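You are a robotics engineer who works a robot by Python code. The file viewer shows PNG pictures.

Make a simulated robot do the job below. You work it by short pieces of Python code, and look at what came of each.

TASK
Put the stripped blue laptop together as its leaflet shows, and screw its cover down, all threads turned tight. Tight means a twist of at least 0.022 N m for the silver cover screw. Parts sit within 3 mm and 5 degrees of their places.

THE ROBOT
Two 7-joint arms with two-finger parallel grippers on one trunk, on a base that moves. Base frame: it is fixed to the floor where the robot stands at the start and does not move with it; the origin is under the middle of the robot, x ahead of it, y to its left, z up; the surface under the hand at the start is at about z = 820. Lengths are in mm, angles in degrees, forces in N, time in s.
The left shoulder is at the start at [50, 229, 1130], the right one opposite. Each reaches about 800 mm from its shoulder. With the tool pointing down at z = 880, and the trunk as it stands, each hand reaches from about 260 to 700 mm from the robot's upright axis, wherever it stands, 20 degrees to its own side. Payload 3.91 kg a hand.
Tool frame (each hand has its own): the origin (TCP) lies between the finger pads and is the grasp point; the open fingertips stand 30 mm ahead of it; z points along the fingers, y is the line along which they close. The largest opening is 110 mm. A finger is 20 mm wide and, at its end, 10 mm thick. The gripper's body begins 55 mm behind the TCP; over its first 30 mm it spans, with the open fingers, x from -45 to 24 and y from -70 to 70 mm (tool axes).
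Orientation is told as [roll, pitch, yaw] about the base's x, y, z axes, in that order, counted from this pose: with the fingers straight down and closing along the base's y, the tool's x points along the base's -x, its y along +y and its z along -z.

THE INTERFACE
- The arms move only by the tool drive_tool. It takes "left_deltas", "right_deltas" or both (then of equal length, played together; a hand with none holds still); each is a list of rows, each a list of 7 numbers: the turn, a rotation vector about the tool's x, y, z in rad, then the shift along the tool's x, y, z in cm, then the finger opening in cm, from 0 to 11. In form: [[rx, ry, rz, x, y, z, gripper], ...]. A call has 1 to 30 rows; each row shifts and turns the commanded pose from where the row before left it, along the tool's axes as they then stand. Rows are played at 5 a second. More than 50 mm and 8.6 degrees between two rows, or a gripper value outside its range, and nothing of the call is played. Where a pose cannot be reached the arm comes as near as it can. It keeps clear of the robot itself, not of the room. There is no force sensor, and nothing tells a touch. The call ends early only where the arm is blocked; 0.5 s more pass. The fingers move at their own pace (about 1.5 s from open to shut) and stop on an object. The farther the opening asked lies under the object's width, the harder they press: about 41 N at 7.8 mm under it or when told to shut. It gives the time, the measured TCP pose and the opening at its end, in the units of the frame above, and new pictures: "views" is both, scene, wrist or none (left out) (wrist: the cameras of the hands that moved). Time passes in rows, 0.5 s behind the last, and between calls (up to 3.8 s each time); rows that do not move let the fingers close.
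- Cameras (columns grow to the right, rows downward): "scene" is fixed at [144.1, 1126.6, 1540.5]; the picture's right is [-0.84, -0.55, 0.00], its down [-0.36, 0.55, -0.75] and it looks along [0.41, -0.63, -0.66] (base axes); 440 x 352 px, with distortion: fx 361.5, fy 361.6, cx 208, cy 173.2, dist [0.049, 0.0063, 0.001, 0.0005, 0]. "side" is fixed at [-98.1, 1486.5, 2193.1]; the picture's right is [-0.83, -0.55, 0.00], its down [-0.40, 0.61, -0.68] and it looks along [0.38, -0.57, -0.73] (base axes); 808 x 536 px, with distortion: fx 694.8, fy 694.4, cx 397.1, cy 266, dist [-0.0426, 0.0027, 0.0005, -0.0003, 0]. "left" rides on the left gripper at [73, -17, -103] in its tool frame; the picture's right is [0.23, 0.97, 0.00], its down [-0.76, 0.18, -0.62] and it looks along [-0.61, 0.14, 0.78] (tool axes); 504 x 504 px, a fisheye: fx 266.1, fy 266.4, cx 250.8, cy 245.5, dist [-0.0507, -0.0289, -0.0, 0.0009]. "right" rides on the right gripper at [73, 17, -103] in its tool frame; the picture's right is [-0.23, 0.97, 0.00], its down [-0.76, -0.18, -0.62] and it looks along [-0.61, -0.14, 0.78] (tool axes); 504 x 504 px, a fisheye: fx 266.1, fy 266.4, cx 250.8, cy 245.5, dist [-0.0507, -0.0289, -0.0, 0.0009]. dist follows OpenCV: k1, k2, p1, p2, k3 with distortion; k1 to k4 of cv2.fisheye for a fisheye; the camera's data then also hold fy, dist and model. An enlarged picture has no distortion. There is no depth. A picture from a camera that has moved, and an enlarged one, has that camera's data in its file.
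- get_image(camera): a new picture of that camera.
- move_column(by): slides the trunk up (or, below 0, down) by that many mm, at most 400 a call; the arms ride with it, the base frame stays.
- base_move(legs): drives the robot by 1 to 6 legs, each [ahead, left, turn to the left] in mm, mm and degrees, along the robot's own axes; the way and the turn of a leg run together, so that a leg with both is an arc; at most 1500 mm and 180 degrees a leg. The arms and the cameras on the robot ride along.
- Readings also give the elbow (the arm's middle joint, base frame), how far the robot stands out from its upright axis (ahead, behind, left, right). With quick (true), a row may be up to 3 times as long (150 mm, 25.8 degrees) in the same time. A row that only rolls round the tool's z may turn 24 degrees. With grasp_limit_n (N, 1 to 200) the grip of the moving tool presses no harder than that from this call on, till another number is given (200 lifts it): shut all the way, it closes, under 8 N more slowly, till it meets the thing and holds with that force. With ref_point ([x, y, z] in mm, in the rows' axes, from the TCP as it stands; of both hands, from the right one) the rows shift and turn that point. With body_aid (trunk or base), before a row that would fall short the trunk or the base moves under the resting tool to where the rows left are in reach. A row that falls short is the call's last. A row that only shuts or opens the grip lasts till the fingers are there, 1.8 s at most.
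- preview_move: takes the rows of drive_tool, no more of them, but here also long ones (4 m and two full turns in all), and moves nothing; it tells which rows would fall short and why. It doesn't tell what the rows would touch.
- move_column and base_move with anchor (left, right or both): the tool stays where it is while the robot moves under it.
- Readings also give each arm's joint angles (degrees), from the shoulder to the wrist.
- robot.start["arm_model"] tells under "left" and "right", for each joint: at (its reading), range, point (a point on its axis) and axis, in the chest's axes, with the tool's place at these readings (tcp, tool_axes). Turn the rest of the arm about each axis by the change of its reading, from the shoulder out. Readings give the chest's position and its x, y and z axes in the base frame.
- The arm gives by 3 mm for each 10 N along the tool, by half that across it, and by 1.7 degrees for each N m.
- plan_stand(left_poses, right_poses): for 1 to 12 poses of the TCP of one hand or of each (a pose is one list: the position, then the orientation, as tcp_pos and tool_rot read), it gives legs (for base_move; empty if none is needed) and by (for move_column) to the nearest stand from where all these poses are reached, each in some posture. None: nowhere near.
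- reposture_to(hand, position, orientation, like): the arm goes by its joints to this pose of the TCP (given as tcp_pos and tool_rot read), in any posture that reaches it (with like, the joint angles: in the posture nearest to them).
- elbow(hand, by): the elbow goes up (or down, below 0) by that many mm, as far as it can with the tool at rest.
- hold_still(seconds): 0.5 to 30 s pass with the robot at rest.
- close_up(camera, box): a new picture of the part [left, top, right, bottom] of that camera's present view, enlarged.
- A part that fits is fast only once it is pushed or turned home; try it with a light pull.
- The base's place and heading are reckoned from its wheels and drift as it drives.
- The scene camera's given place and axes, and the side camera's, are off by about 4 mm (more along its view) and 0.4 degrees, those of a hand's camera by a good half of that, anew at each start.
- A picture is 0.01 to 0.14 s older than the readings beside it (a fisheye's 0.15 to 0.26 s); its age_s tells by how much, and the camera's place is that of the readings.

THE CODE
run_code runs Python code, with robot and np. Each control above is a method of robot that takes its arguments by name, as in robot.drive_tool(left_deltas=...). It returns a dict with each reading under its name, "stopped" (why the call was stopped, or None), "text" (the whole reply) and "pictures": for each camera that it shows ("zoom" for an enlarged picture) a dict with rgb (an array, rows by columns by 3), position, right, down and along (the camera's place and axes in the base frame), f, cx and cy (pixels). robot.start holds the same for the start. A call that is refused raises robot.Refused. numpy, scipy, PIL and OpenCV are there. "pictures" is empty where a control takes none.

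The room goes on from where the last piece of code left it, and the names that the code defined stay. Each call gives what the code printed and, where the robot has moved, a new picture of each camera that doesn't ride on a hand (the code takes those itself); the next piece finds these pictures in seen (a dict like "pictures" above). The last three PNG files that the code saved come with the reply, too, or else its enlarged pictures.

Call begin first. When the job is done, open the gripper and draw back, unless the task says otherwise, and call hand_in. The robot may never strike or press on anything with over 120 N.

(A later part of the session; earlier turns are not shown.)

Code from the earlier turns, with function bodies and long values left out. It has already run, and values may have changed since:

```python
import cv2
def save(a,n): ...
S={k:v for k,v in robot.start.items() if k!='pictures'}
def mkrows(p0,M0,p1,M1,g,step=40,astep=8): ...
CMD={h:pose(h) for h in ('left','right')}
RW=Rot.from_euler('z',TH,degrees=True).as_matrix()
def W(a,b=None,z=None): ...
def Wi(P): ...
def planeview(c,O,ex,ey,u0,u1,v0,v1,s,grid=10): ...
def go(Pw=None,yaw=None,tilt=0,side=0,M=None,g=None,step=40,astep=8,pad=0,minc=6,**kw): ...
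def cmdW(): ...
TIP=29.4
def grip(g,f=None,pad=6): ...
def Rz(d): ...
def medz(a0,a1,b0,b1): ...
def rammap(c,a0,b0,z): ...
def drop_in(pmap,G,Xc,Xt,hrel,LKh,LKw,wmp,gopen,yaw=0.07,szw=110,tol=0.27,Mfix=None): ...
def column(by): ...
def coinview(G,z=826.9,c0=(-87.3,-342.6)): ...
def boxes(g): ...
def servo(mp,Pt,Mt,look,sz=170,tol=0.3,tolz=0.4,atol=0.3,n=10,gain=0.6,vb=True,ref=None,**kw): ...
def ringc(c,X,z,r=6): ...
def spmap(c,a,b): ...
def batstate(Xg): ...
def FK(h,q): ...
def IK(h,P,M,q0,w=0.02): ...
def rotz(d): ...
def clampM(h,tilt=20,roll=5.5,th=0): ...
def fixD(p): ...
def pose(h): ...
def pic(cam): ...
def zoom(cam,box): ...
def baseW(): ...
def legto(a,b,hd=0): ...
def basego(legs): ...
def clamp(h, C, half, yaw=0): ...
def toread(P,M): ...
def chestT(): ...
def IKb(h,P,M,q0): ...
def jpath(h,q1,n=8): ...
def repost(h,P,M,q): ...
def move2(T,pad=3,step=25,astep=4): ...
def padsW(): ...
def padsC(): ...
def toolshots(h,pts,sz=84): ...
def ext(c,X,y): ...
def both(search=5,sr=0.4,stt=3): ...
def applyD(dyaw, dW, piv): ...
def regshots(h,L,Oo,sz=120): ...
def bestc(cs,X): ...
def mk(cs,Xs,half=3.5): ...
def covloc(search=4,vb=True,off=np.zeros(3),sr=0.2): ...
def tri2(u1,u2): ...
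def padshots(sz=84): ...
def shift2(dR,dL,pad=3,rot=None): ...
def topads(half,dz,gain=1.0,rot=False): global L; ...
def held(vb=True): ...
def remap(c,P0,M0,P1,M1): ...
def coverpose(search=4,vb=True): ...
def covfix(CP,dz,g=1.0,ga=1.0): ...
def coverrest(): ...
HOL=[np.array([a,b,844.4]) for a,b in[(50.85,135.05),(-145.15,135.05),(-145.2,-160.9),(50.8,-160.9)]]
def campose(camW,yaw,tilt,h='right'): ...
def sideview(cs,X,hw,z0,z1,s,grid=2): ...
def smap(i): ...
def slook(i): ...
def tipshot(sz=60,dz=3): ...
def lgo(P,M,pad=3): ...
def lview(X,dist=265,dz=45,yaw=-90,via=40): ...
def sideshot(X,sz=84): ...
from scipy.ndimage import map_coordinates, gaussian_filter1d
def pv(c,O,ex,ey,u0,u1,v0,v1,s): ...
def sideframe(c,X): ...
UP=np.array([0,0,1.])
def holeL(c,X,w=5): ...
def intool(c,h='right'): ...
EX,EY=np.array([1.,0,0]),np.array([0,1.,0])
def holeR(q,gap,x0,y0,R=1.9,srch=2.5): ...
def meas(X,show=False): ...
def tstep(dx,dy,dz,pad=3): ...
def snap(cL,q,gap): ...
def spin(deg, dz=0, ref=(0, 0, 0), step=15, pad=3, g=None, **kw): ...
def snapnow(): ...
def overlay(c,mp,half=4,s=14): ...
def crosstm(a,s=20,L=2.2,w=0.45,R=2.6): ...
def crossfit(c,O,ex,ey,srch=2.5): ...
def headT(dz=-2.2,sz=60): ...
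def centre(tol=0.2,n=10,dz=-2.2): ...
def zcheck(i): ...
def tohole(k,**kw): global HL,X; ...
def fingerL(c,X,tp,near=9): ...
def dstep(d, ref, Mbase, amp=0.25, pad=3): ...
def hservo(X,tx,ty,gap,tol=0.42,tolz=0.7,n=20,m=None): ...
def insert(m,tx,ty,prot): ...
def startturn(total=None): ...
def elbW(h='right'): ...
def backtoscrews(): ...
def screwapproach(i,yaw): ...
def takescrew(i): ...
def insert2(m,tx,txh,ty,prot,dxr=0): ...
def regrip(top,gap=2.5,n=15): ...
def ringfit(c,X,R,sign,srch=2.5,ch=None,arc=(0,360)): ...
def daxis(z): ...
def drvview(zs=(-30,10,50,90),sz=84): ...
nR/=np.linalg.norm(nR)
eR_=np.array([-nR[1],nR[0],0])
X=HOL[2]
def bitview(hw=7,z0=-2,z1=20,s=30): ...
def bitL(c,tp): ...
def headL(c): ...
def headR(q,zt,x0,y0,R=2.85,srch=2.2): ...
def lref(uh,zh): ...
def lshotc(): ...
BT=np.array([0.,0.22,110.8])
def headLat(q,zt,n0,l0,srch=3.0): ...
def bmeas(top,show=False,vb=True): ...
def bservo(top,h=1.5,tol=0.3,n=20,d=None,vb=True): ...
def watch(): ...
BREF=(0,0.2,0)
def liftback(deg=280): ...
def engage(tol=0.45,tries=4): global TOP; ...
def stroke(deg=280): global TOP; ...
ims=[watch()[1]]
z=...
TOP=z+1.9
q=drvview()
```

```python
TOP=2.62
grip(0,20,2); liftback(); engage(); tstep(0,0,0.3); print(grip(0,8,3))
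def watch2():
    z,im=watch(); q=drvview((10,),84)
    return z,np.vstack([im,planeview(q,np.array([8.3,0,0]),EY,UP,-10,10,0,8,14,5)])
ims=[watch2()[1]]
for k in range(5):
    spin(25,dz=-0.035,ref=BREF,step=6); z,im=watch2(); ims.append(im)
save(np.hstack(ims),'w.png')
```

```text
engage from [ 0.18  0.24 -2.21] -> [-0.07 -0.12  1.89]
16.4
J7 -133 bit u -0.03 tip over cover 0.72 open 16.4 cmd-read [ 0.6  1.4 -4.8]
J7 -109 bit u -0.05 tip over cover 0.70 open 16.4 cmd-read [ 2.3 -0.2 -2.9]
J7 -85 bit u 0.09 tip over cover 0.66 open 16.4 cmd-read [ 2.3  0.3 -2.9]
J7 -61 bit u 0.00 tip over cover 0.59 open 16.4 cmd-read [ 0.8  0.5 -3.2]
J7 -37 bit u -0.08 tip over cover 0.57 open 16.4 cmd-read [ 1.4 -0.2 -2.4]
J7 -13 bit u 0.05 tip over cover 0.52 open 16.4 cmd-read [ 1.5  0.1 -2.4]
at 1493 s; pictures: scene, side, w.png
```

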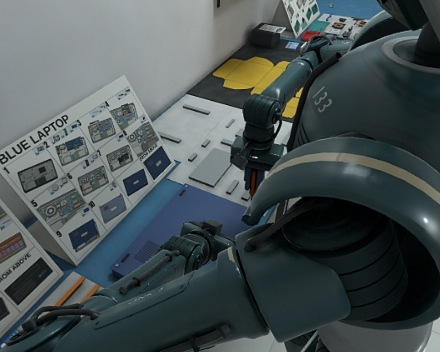

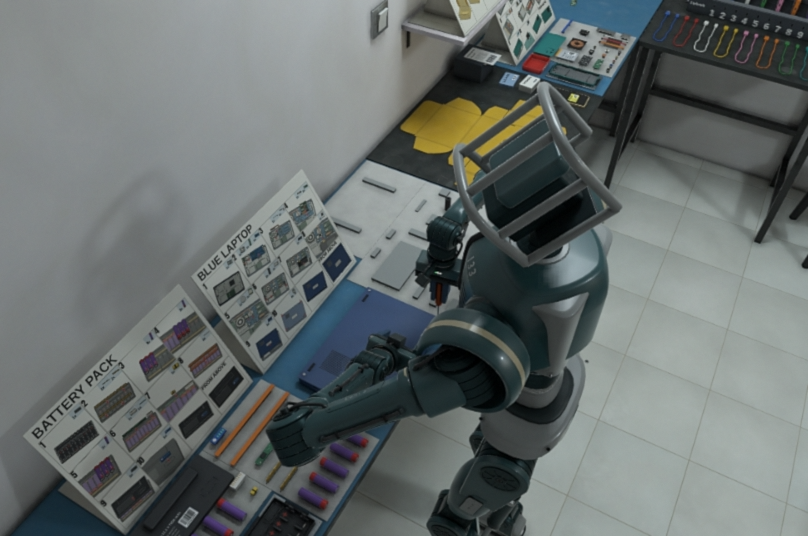

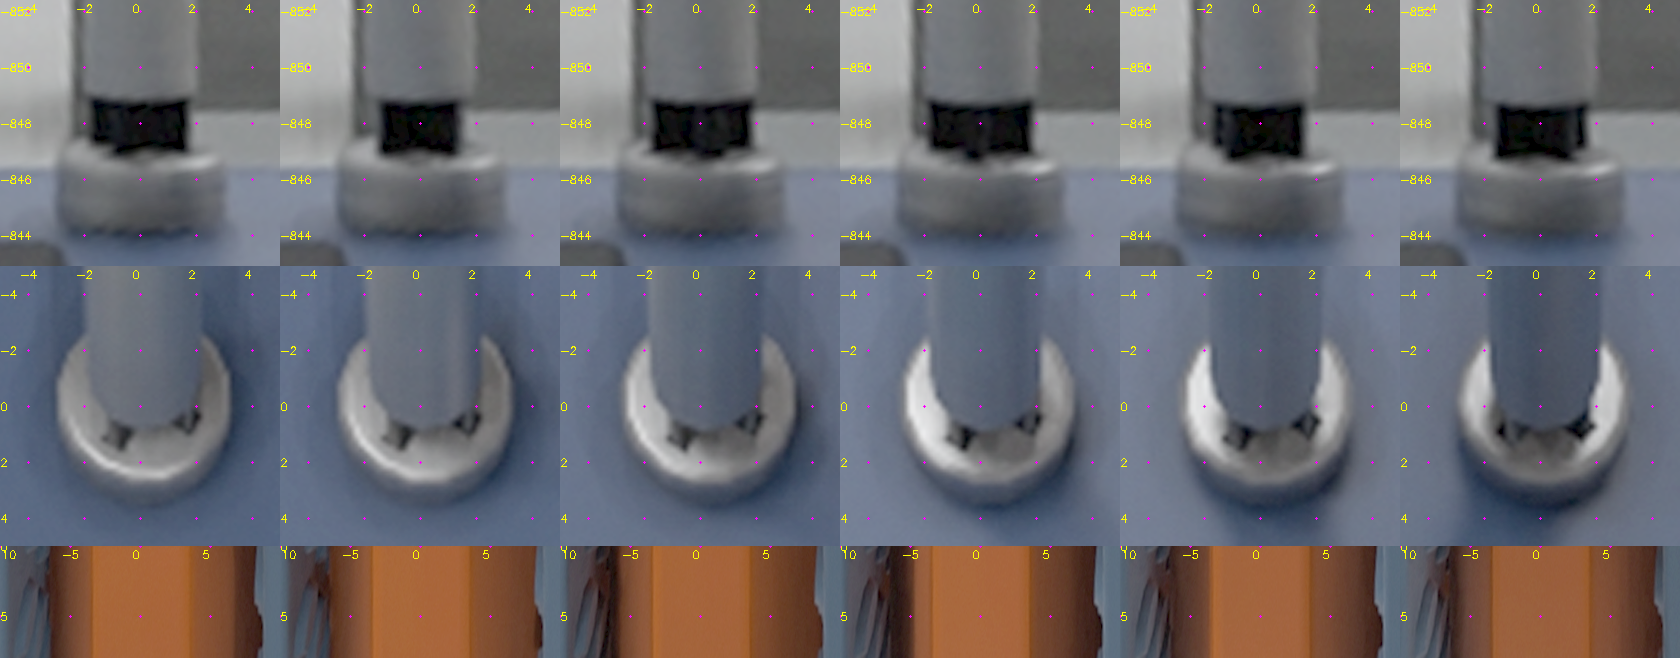

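```python
ims=[]
for k in range(4):
    spin(15,dz=-0.02,ref=BREF,step=5); z,im=watch2(); ims.append(im)
    if S['right_opening']>16.9 or z>1.0: break
save(np.hstack(ims),'w.png')
```

```text
J7 2 bit u 0.08 tip over cover 0.52 open 16.4 cmd-read [ 1.6  0.2 -2.4]
J7 16 bit u 0.09 tip over cover 0.55 open 16.6 cmd-read [ 1.8  0.2 -2.3]
J7 30 bit u -0.04 tip over cover 0.52 open 17.6 cmd-read [ 1.4  0.1 -2.2]
at 1497 s; pictures: scene, side, w.png
```

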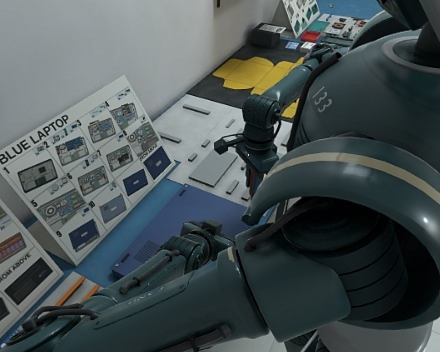

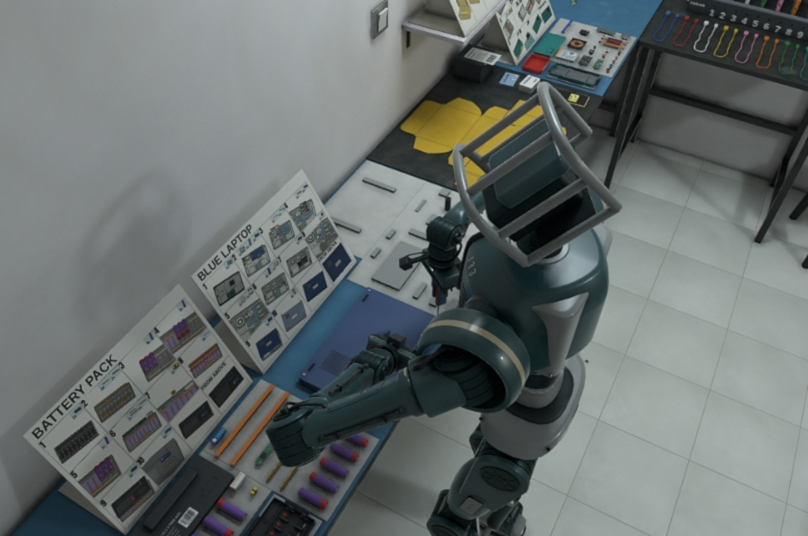

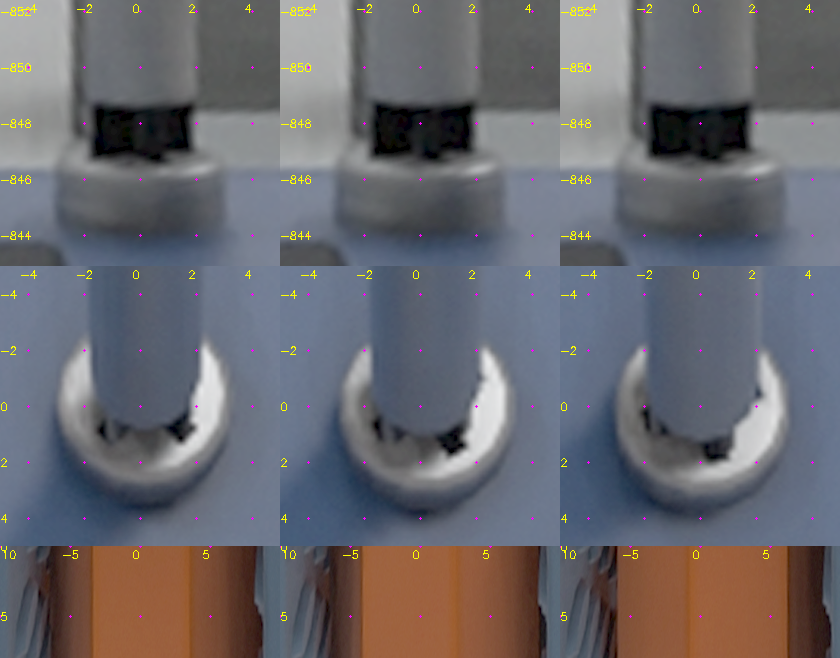

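```python
ims=[]
for k in range(2):
    spin(11.5,ref=BREF,step=4); z,im=watch2(); ims.append(im)
tstep(0,0,3); print(grip(0,20,3)); ims.append(watch2()[1])
tstep(0,0,14); ims.append(watch2()[1])
save(np.hstack(ims),'w.png')
def crossW():
    P,M=pose('right'); h0=M.T@(W(X+[0,0,2.4])-P); q=intool(tipshot(50,h0[2]-TIP)); r=crossfit(q,h0,EX,EY,3)
    d=RW.T@M@[np.cos(np.radians(r[2])),np.sin(np.radians(r[2])),0]
    return float(r[2]),float(np.degrees(np.arctan2(d[1],d[0]))%90),float(r[3]),planeview(q,h0+[r[0],r[1],0],EY,EX,-6,6,-6,6,30,2)
r=crossW(); print(r[:3])
q=drvview(); save(np.hstack([planeview(q,np.zeros(3),eR_,UP,-25,25,-45,115,4.5,5),np.vstack([r[3],sideview(lshotc(),X,6,X[2]-3,X[2]+9,30)])]),'drv.png')
```

```text
J7 42 bit u 0.08 tip over cover 0.57 open 16.5 cmd-read [ 2.   0.5 -2.2]
J7 52 bit u -0.08 tip over cover 0.56 open 16.6 cmd-read [ 1.9  1.  -3.2]
16.4
J7 52 bit u 0.13 tip over cover 0.93 open 16.4 cmd-read [ 1.8  1.1 -0.7]
J7 53 bit u -0.64 tip over cover 17.09 open 16.4 cmd-read [ 1.4 -0.2 -3. ]
(5.712855339050293, 25.40897684562198, 0.8634147644042969)
at 1503 s; pictures: scene, side, w.png, drv.png
```

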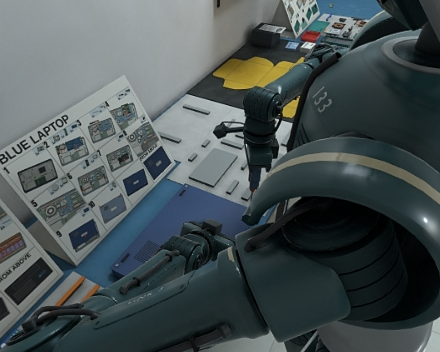

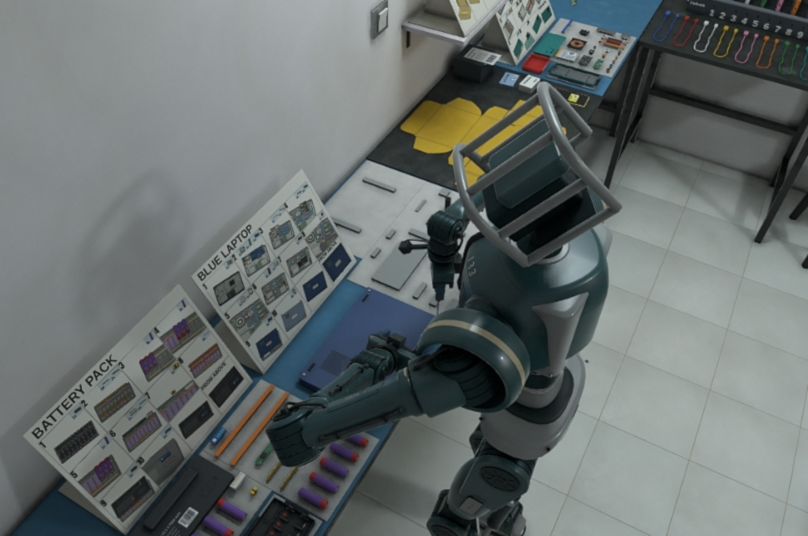

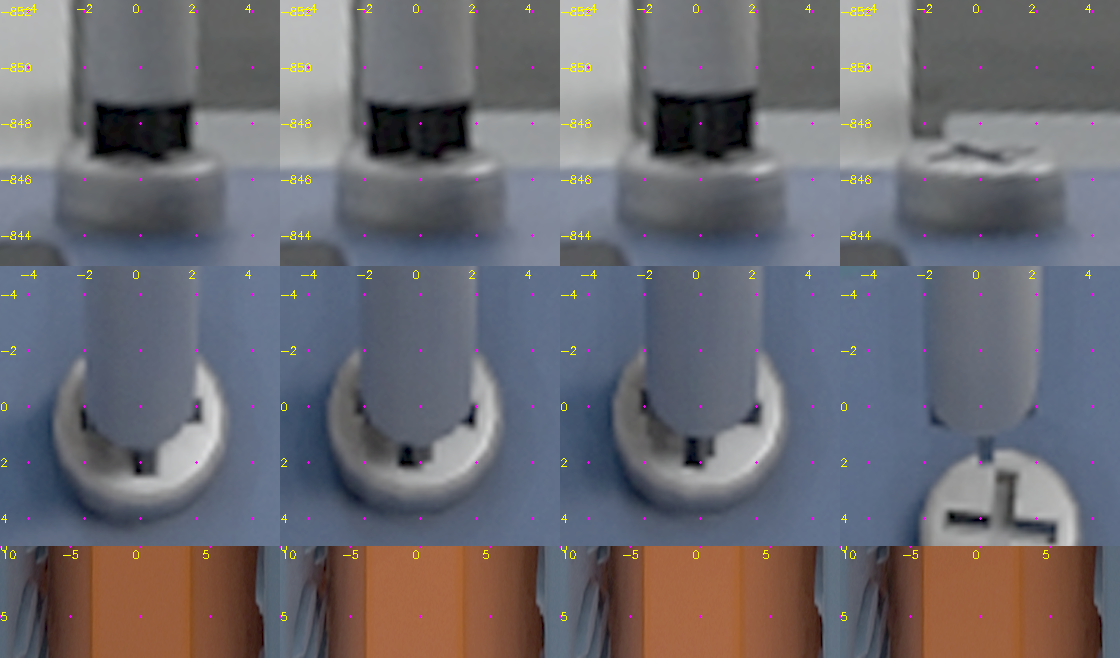

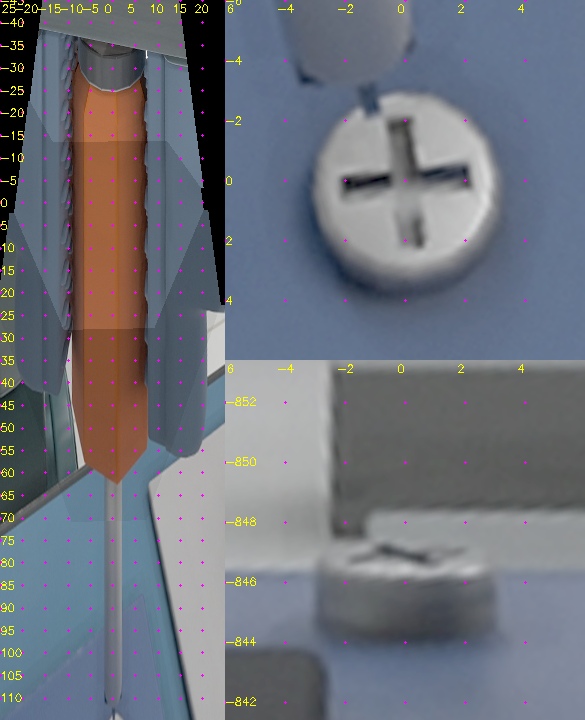

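```python
TIGHT={2:r[1]}
def facet():
    q=drvview((10,),84); im,us,vs=pv(q,np.array([8.3,0,0]),EY,UP,-7,7,-5,12,20); p=im[...,0].mean(0)-im[...,2].mean(0)
    g=np.abs(gaussian_filter1d(im.mean(2).mean(0),1.5,order=1))+np.abs(gaussian_filter1d(p,1.5,order=1)); g=gaussian_filter1d(g,2)
    k=np.arange(len(us)-138); sc=np.sqrt(g[k])+np.sqrt(g[k+138]); j=k[sc.argmax()]; c=us[j+69]
    return np.degrees(np.arctan((c-0.25)/8.3)),planeview(q,np.array([8.3,0,0]),EY,UP,-10,10,0,8,14,5)
print(facet()[0]); grip(0,38,4); print(S['right_opening']); print(facet()[0]); grip(0,20,2)
def nextscrew(k):
    global X
    tstep(0,0,30,pad=0); spin(-(S['right_joint angles'][6]+60),step=20,pad=0)
    Xo=X; X=HOL[k]
    if X[1]>0:
        lview(X); go(X+[0,0,BT[2]+50],yaw=0)
    else:
        go(X+[0,0,BT[2]+50],yaw=0); lview(X)
    go(X+[0,0,BT[2]+22],pad=3,step=15); print(S['right_joint angles'],elbW())
    r=crossW(); print('cross',r[:3],'facet',facet()[0])
    save(np.hstack([sideview(sideshot(X+[0,0,8]),X,8,X[2]-4,X[2]+8,40,1),cv2.resize(r[3],(480,480))]),'ref.png'); return r
r=nextscrew(3)
```

```text
-5.847255441273218
16.0
-6.188615963241603
left at [ 66. -20. 890.] [84.9, 13.3, -140.3, 71.5, 29.9, 30.9, 49.1]
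[72.4, 38.0, -84.5, 97.9, -104.5, 86.3, -119.7] [-116. -413. 1194.]
cross (75.87039947509766, 14.051818780394399, 0.917571485042572) facet -5.847255441273218
at 1512 s; pictures: scene, side, ref.png
```

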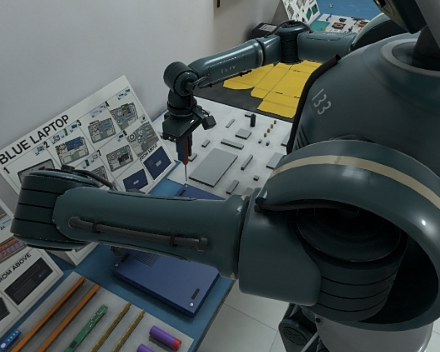

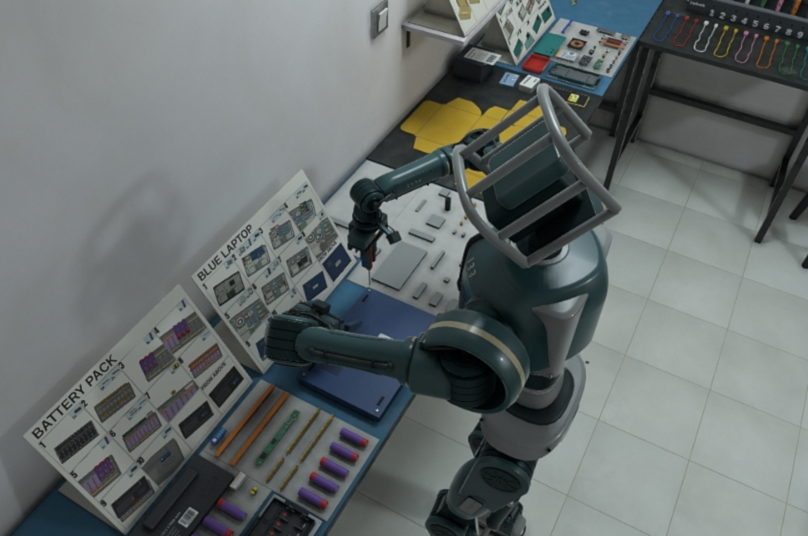

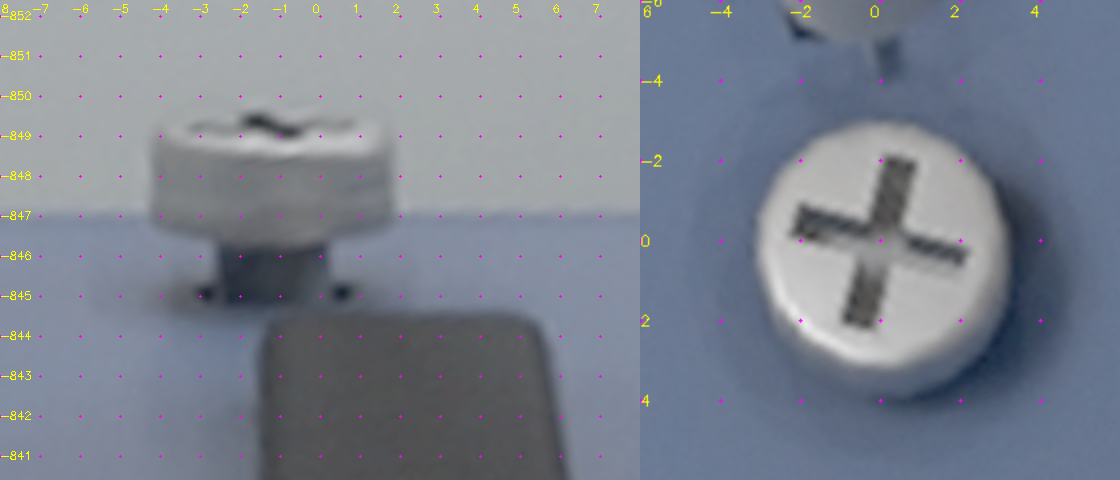

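```python
BT[1]=0.17
def align(r,BANG,lo=-160):
    j7=S['right_joint angles'][6]; dl=(r[0]-BANG)%90
    while j7+dl-90>lo: dl-=90
    spin(dl,ref=BREF); print('spun',round(dl,1),S['right_joint angles'])
def rundown():
    global TOP
    ims=[]; first=True
    while TOP-1.9-0.375>0.62:
        if not first: liftback()
        first=False
        engage(); tstep(0,0,0.4,pad=0)
        if TOP-1.9<1.3: grip(0,8,3)
        zt=TOP-1.9; z0,z1,im=stroke(); ims+=im[1:]; grip(0,20,1)
        assert 0.1<zt-z1<0.6,(zt,z0,z1)
        TOP=min(z1,zt-0.33)+1.9
    save(np.hstack(ims),'w.png'); print('TOP',TOP,'facet',facet()[0],S['right_joint angles'],elbW())
lref(-1.15,845.1); TOP=4.1; BANG=16.7
align(r,BANG); tstep(0,0,-12); d,im=bmeas(TOP,True); save(im,'bit.png')
rundown()
```

```text
spun -30.8 [73.9, 38.3, -86.4, 97.8, -103.3, 85.2, -150.5]
to head: [ 1.73 -0.22 -8.54] | w 3.65 hw 6.27 sc 4.1/0.59 sh [-0.05 -0.05  1.  ]
engage from [ 0.43  0.07 -2.16] -> [ 0.99 -0.78  0.14] [ 1.04 -0.79  0.17] [ 1.01 -0.8   0.19]
engage from [ 0.24 -0.28 -1.54] -> [ 0.09 -0.08  1.82]
J7 -151 bit u 0.10 tip over cover 2.20 open 16.4 cmd-read [ 1.   0.9 -2.6]
J7 121 bit u -0.06 tip over cover 3.13 open 16.4 cmd-read [ 0.8  2.4 -4. ]
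Traceback (most recent call last):
  File "code200", line 21, in <module>
    rundown()
    ~~~~~~~^^
  File "code200", line 16, in rundown
    assert 0.1<zt-z1<0.6,(zt,z0,z1)
           ^^^^^^^^^^^^^
AssertionError: (2.1999999999999997, np.float64(2.196867236762614), np.float64(3.1293106435529126))
at 1536 s; pictures: scene, side, bit.png
```

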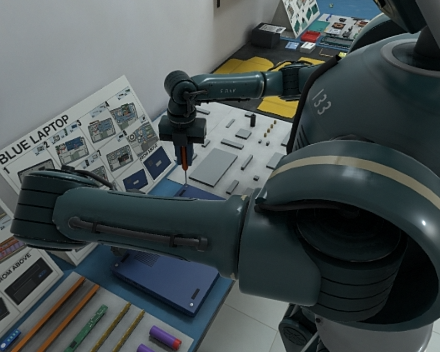

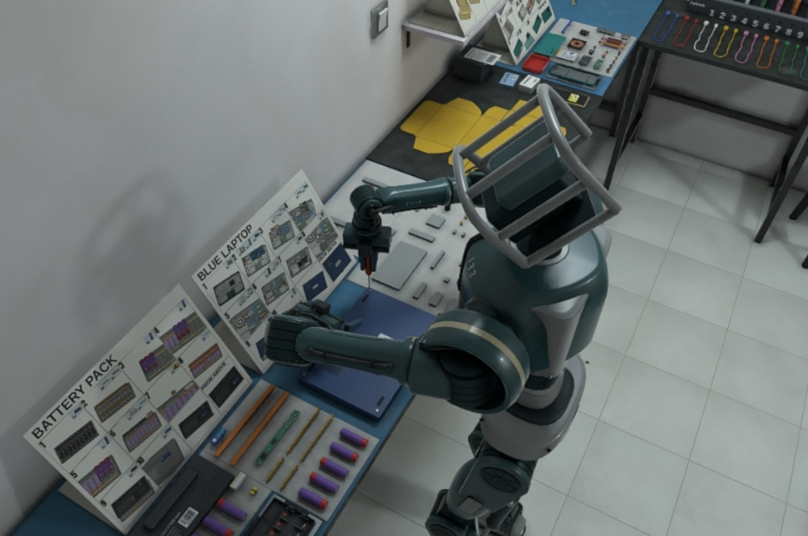

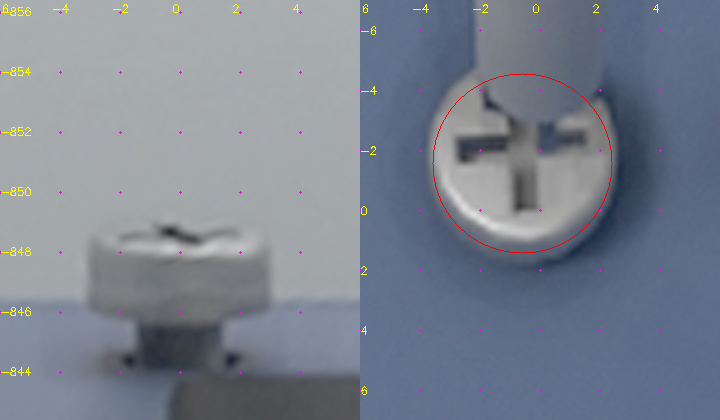

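```python
ims=[watch()[1]]
tstep(0,0,-1.5); ims.append(watch()[1])
tstep(0,0,-1.0); z,im=watch(); ims.append(im)
save(np.hstack(ims),'w.png')
```

```text
J7 121 bit u -0.05 tip over cover 3.25 open 16.4 cmd-read [ 0.7  2.5 -4.1]
J7 121 bit u -0.09 tip over cover 1.84 open 16.4 cmd-read [ 0.9  1.1 -4.8]
J7 121 bit u -0.09 tip over cover 1.80 open 16.4 cmd-read [ 1.   1.1 -5.8]
at 1538 s; pictures: scene, side, w.png
```

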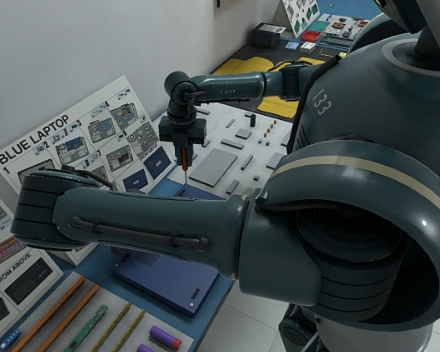

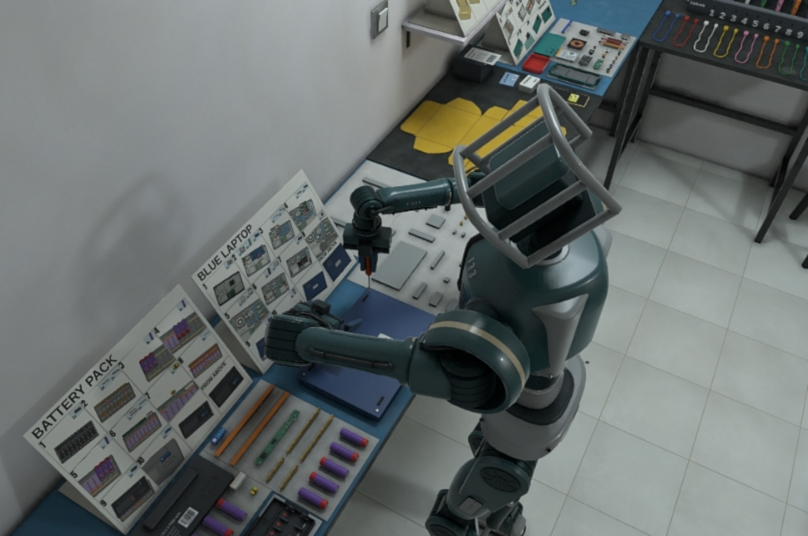

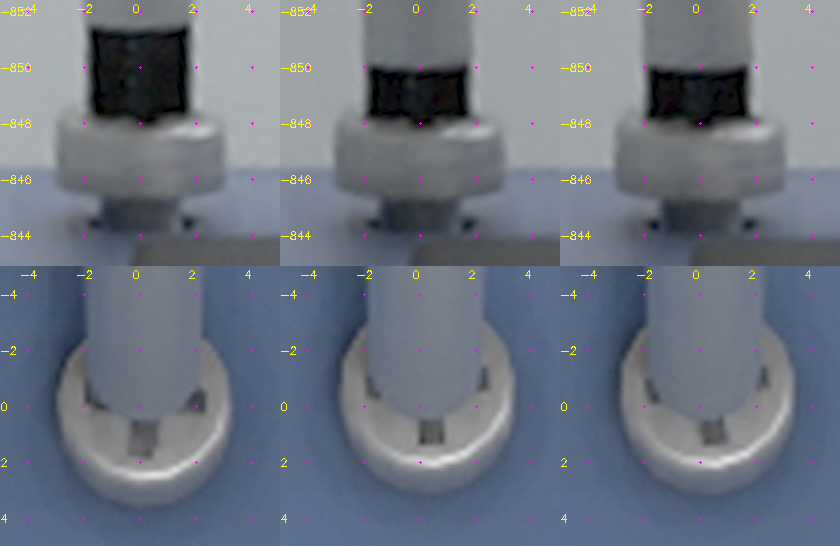

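```python
def liftback(deg=275):
    tstep(0,0,6,pad=2); P,M=pose('right'); u,z,wd,sc=bitL(lshotc(),Wi(P+M@BT)); assert z-X[2]>TOP+0.5,('not out',z-X[2])
    tstep(0,0,TOP+14-(z-X[2]),pad=0)
    spin(-deg,ref=BREF,step=20); r=crossW(); dl=(r[0]-BANG+45)%90-45; print('cross %.1f (%.2f) fix %.1f'%(r[0],r[2],dl))
    if r[2]>0.6 and abs(dl)>2:
        if S['right_joint angles'][6]+dl<-166: dl+=90
        spin(dl,ref=BREF,pad=0)
    tstep(0,0,-10)
def keep(zexp):
    for k in range(3):
        z,im=watch()
        if z<zexp+0.22: break
        tstep(0,0,-(z-zexp)-0.4)
    return z,im
def stroke(deg=280):
    z=z0=watch()[0]; deg=min(deg,150-S['right_joint angles'][6])
    for k in range(4):
        spin(deg/4,dz=-deg/2880,ref=BREF,step=12); z,im=keep(z0-(k+1)*(deg-8)/2880)
    return z0,z,[im,im]
def rundown(first=True):
    global TOP
    ims=[]
    while TOP-1.9-0.375>0.62:
        if not first: liftback()
        first=False
        engage(); tstep(0,0,0.2,pad=0)
        if TOP-1.9<1.3: grip(0,8,3)
        zt=TOP-1.9; z0,z1,im=stroke(); ims+=im[1:]; grip(0,20,1)
        assert 0.1<zt-z1<0.6,(zt,z0,z1)
        TOP=min(z1,zt-0.33)+1.9
    save(np.hstack(ims),'w.png'); print('TOP',TOP,'facet',facet()[0],S['right_joint angles'],elbW())
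TOP=1.81+1.9
rundown(False)
```

```text
cross 24.7 (0.94) fix 8.0
engage from [ 0.44  0.1  -1.25] -> [0.09 0.21 0.84] [0.   0.14 1.87]
J7 -138 bit u 0.02 tip over cover 1.83 open 16.4 cmd-read [ 0.1  0.9 -4.4]
J7 -69 bit u 0.01 tip over cover 1.74 open 16.4 cmd-read [-0.2  0.9 -4.4]
J7 -1 bit u 0.12 tip over cover 1.74 open 16.4 cmd-read [-0.1  1.4 -4.4]
J7 67 bit u -0.01 tip over cover 1.63 open 16.4 cmd-read [ 0.1  1.6 -4.4]
J7 133 bit u -0.02 tip over cover 1.61 open 16.4 cmd-read [ 0.5  1.5 -4.5]
cross 25.1 (0.87) fix 8.4
engage from [ 0.17  0.16 -2.17] -> [-0.03 -0.05  1.48] [-0.03 -0.06  1.97]
J7 -125 bit u -0.03 tip over cover 1.42 open 16.4 cmd-read [ 1.2  1.3 -6.1]
J7 -57 bit u 0.04 tip over cover 1.29 open 16.4 cmd-read [ 1.6  1.4 -6.1]
J7 10 bit u 0.02 tip over cover 1.18 open 16.4 cmd-read [ 1.5  1.6 -6.1]
J7 76 bit u 0.01 tip over cover 1.14 open 16.4 cmd-read [ 1.6  1.7 -6.2]
J7 141 bit u -0.01 tip over cover 1.04 open 16.4 cmd-read [ 1.9  0.8 -6.2]
cross 22.0 (0.90) fix 5.3
engage from [ 0.2  -0.35 -2.01] -> [ 0.01 -0.05  1.18] [-0.02 -0.01  1.91]
J7 -119 bit u 0.00 tip over cover 1.04 open 16.3 cmd-read [ 2.5  2.4 -6.4]
J7 -53 bit u 0.03 tip over cover 0.96 open 16.3 cmd-read [ 2.3  2.5 -6.4]
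J7 12 bit u 0.04 tip over cover 0.83 open 16.3 cmd-read [ 2.6  2.7 -6.5]
J7 77 bit u -0.04 tip over cover 0.79 open 16.3 cmd-read [ 2.4  2.8 -6.5]
J7 141 bit u 0.00 tip over cover 0.74 open 16.3 cmd-read [ 1.6  0.9 -4.7]
TOP 2.607548994971871 facet -3.1033593217433735 [47.4, 30.7, -54.0, 95.9, -125.1, 101.7, 141.0] [-152. -380. 1095.]
at 1599 s; pictures: scene, side, w.png
```

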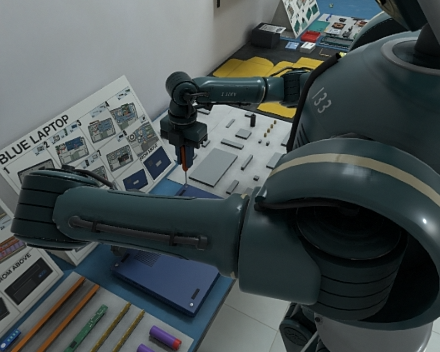

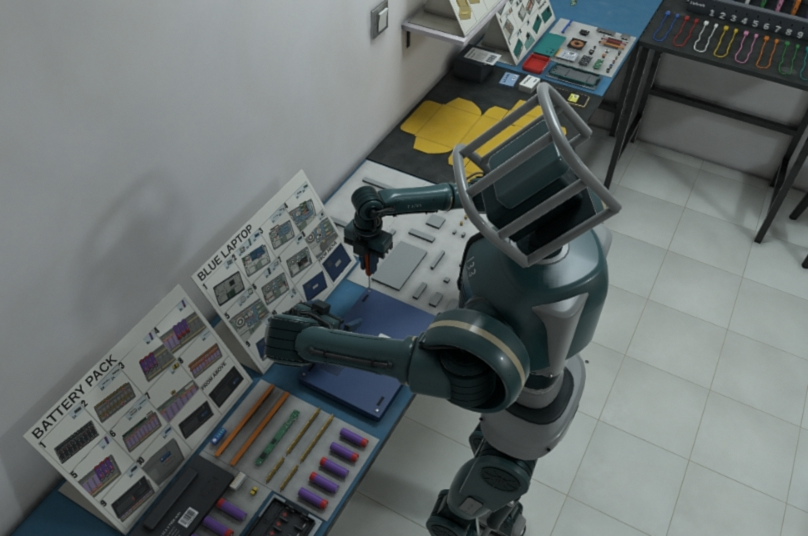

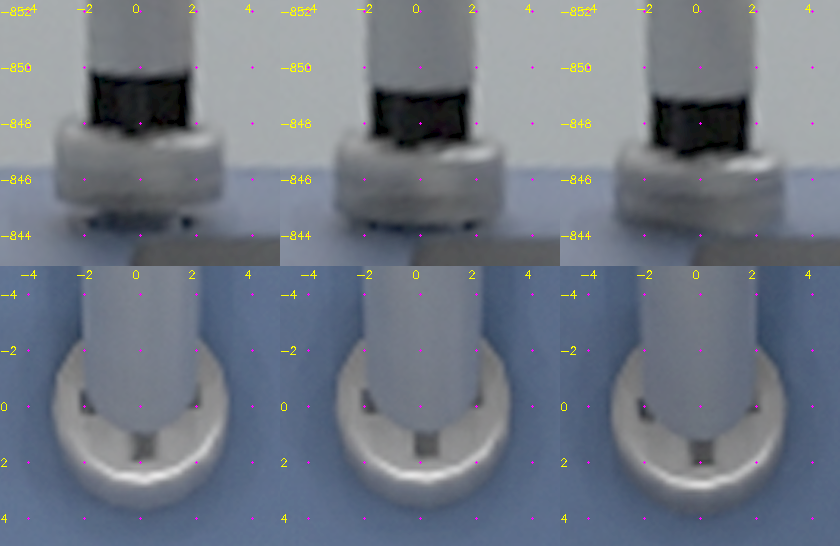

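```python
def tighten():
    global TOP,BANG
    engage(); tstep(0,0,0.2,pad=0); grip(0,8,3); f0=facet()[0]; z,im=watch2(); z0=z; ims=[im]; tot=0; slip=0; fp=f0
    while S['right_joint angles'][6]<150:
        st=20 if slip>-5 else float(np.clip(45+slip+f0,6,12))
        spin(st,dz=-0.02,ref=BREF,step=5); tot+=st; z,im=watch2(); f=facet()[0]; df=(f-fp+33)%45-33; slip+=df; fp=f; ims.append(im)
        print('   turned',round(tot),'facet %.1f slip %.1f'%(f,slip))
        if z>z0+0.3: tstep(0,0,-(z-z0)-0.4)
        if slip+f0<-41: break
    save(np.hstack(ims[-6:]),'w.png')
    BANG=(BANG+slip)%90
    return slip
def finish(k):
    tstep(0,0,3); grip(0,20,3); tstep(0,0,16); r=crossW(); TIGHT[k]=r[1]; print('cross',r[:3],'facet',facet()[0],'BANG',BANG)
    q=drvview(); save(np.hstack([planeview(q,np.zeros(3),eR_,UP,-25,25,-45,115,4.5,5),np.vstack([r[3],sideview(lshotc(),X,6,X[2]-3,X[2]+9,30)])]),'drv.png')
BANG=22.5+facet()[0]
liftback(); s=tighten(); print(s)
if s<-30: finish(3)
```

```text
cross 24.4 (0.94) fix 5.0
engage from [ 0.04 -0.41 -1.01] -> [ 0.03 -0.22  1.21] [-0.01 -0.23  1.95]
J7 -120 bit u 0.10 tip over cover 0.68 open 16.3 cmd-read [ 1.9  1.3 -5.9]
J7 -100 bit u 0.07 tip over cover 0.64 open 16.3 cmd-read [ 1.5  1.1 -5.8]
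   turned 20 facet -2.8 slip 0.0
J7 -81 bit u 0.05 tip over cover 0.59 open 16.3 cmd-read [ 1.7  2.1 -5.3]
   turned 40 facet -2.8 slip 0.0
J7 -61 bit u 0.11 tip over cover 0.55 open 16.3 cmd-read [ 3.   1.4 -4.6]
   turned 60 facet -3.4 slip -0.7
J7 -42 bit u 0.10 tip over cover 0.62 open 17.6 cmd-read [ 2.9  1.6 -4.1]
   turned 80 facet 18.0 slip -24.2
J7 -30 bit u 0.02 tip over cover 0.63 open 16.4 cmd-read [ 2.4  2.  -4.5]
   turned 92 facet -1.4 slip -43.6
-43.621246414824185
cross (63.54249954223633, 23.878312122240864, 0.8748605251312256) facet -1.3803540734444528 BANG 65.77539426343245
at 1623 s; pictures: scene, side, w.png, drv.png
```

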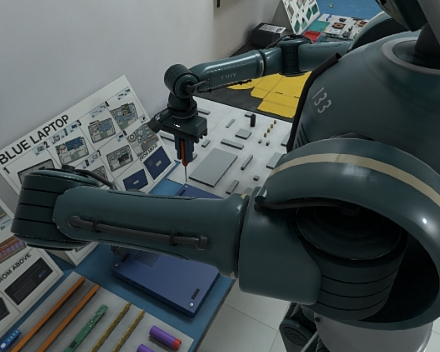

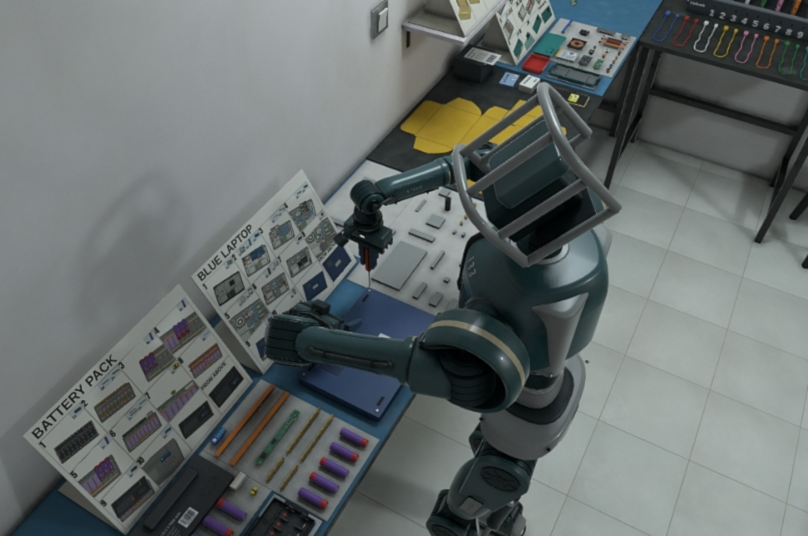

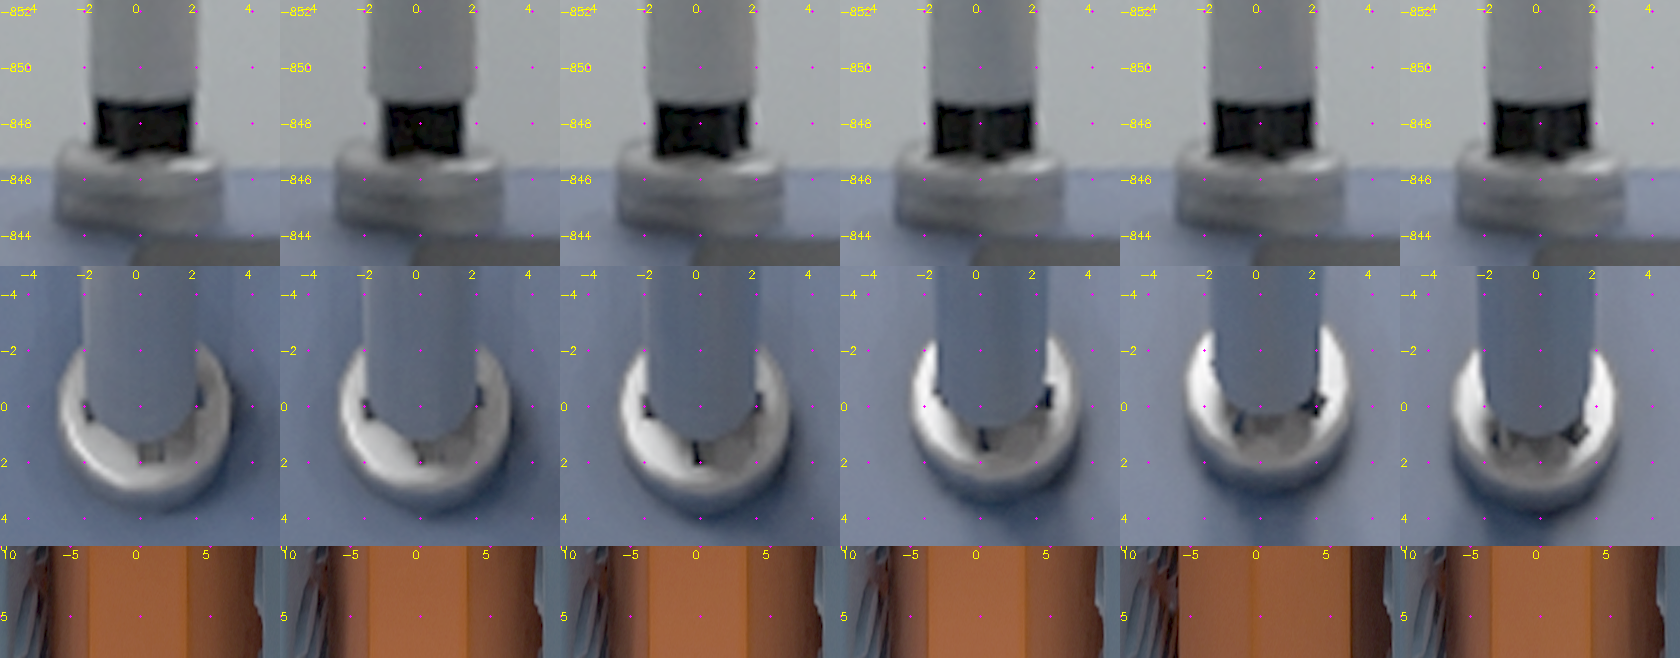

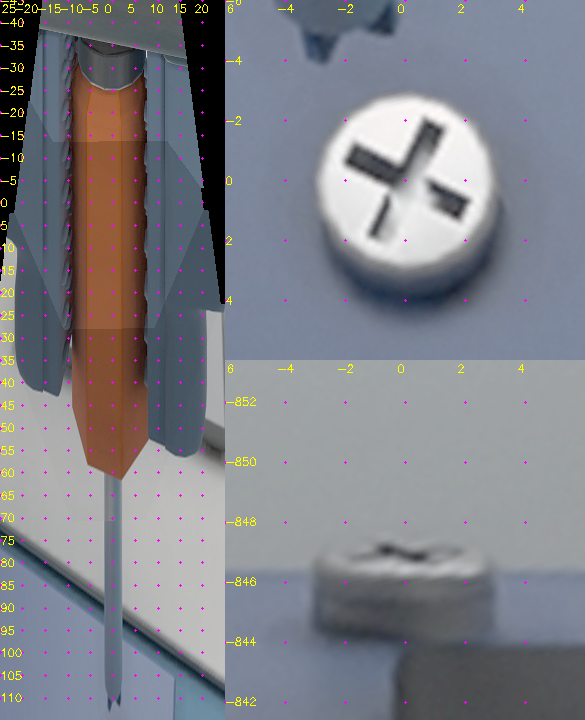

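```python
BT[1]=0.15
tstep(0,0,30,pad=0)
lgo(CMD['left'][0]+[0,0,70],CMD['left'][1],0)
P,M=campose(HOL[0]+[0,265,45+70],-90,-55,'left'); q,e=IKb('left',P,M,[64,57,-88,69,144,-67,-103]); print(q.round(0),e,S['left_joint angles']); jpath('left',q)
print(robot.preview_move(left_deltas=mkrows(*CMD['left'],P,M,110,40,8))['text'])
```

```text
[  64.   57.  -88.   70.  144.  -67. -103.] 0.0002426359590413947 [92.2, 19.7, -134.3, 82.2, 15.5, 26.6, 63.5]
[ 66. -18. 959.] elb [ -71.  314. 1269.] z [-0.   -0.82 -0.57]
[139.  11. 968.] elb [ -81.  340. 1250.] z [ 0.33 -0.79 -0.52]
[188.  75. 957.] elb [ -95.  365. 1233.] z [ 0.55 -0.62 -0.57]
[200. 148. 931.] elb [-112.  389. 1219.] z [ 0.58 -0.43 -0.69]
[177. 207. 905.] elb [-132.  412. 1207.] z [ 0.45 -0.35 -0.82]
[137. 243. 895.] elb [-154.  434. 1198.] z [ 0.25 -0.42 -0.87]
[ 97. 260. 913.] elb [-178.  453. 1193.] z [ 0.08 -0.6  -0.79]
[ 68. 274. 960.] elb [-204.  471. 1191.] z [ 0.   -0.82 -0.57]
every row is in reach
at 1624 s; pictures: scene, side
```

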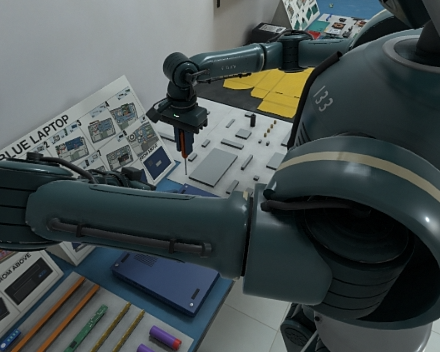

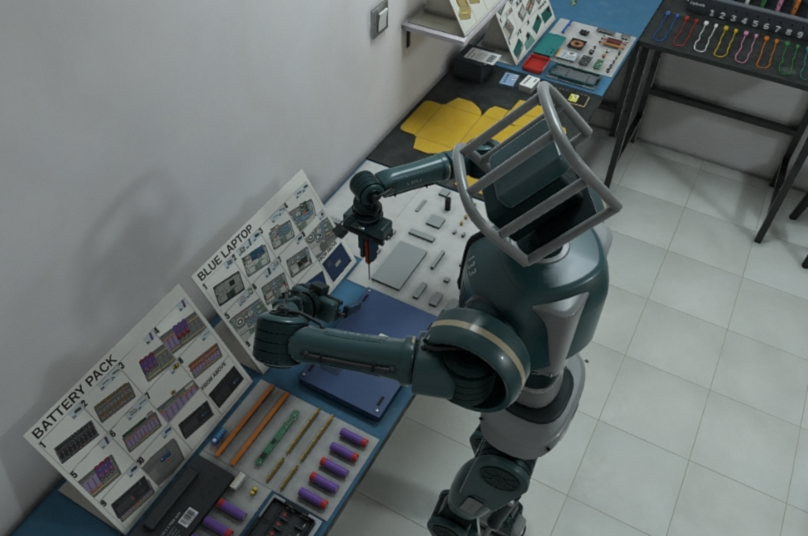

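```python
lgo((CMD['left'][0]+P)/2,M,0); print(S['left_joint angles'],elbW('left'))
lgo(P,M,0); print(S['left_joint angles'],elbW('left'))
X=HOL[0]; lview(X,via=0); print(elbW('left'))
def overscrew():
    go(X+[0,0,BT[2]+50],yaw=0)
    go(X+[0,0,BT[2]+22],pad=3,step=15); print(S['right_joint angles'],elbW())
    r=crossW(); print('cross',r[:3],'facet',facet()[0])
    save(np.hstack([sideview(sideshot(X+[0,0,8]),X,8,X[2]-4,X[2]+8,40,1),cv2.resize(r[3],(480,480))]),'ref.png'); return r
r=overscrew()
```

```text
[87.8, 41.9, -126.9, 82.4, -7.8, 40.6, 69.9] [-130.  416. 1253.]
[85.4, 53.5, -124.3, 69.4, -11.9, 61.5, 63.7] [-174.  462. 1245.]
left at [ 67. 273. 890.] [72.8, 46.7, -120.7, 56.7, -8.2, 63.0, 55.6]
[-158.  435. 1197.]
[74.8, -14.6, -86.9, 53.2, -106.0, 86.4, -111.5] [ -79. -136. 1196.]
cross (64.32975769042969, 25.592638318693545, 0.940637469291687) facet -1.7252548754726522
at 1632 s; pictures: scene, side, ref.png
```

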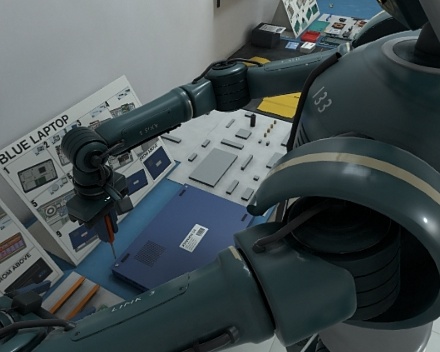

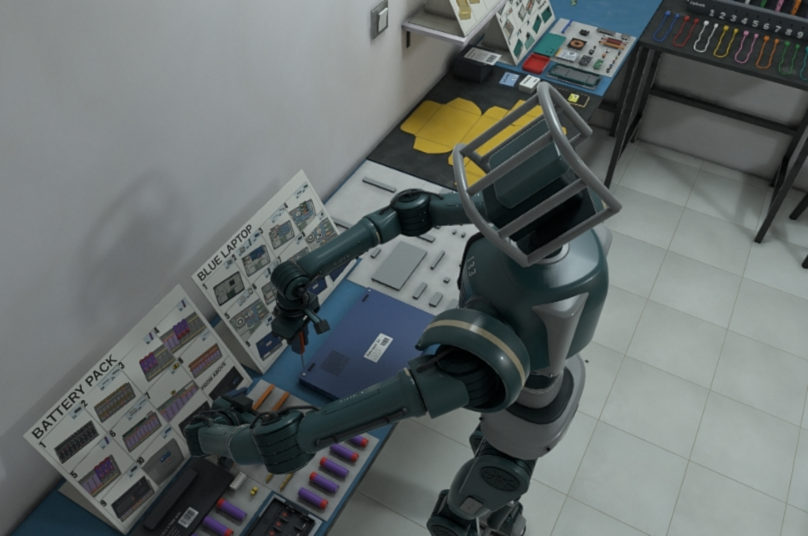

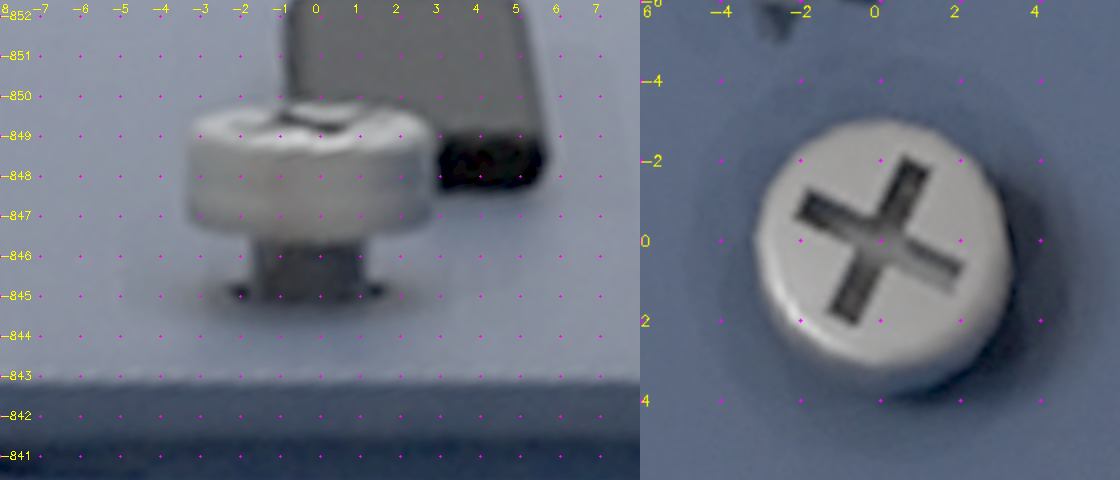

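```python
lview(X,yaw=-72,via=0)
save(sideview(sideshot(X+[0,0,8]),X,8,X[2]-4,X[2]+8,40,1),'ref.png')
```

```text
left at [ 23. 274. 891.] [72.7, 62.8, -120.0, 83.6, -5.1, 37.0, 58.5]
at 1633 s; pictures: scene, side, ref.png
```

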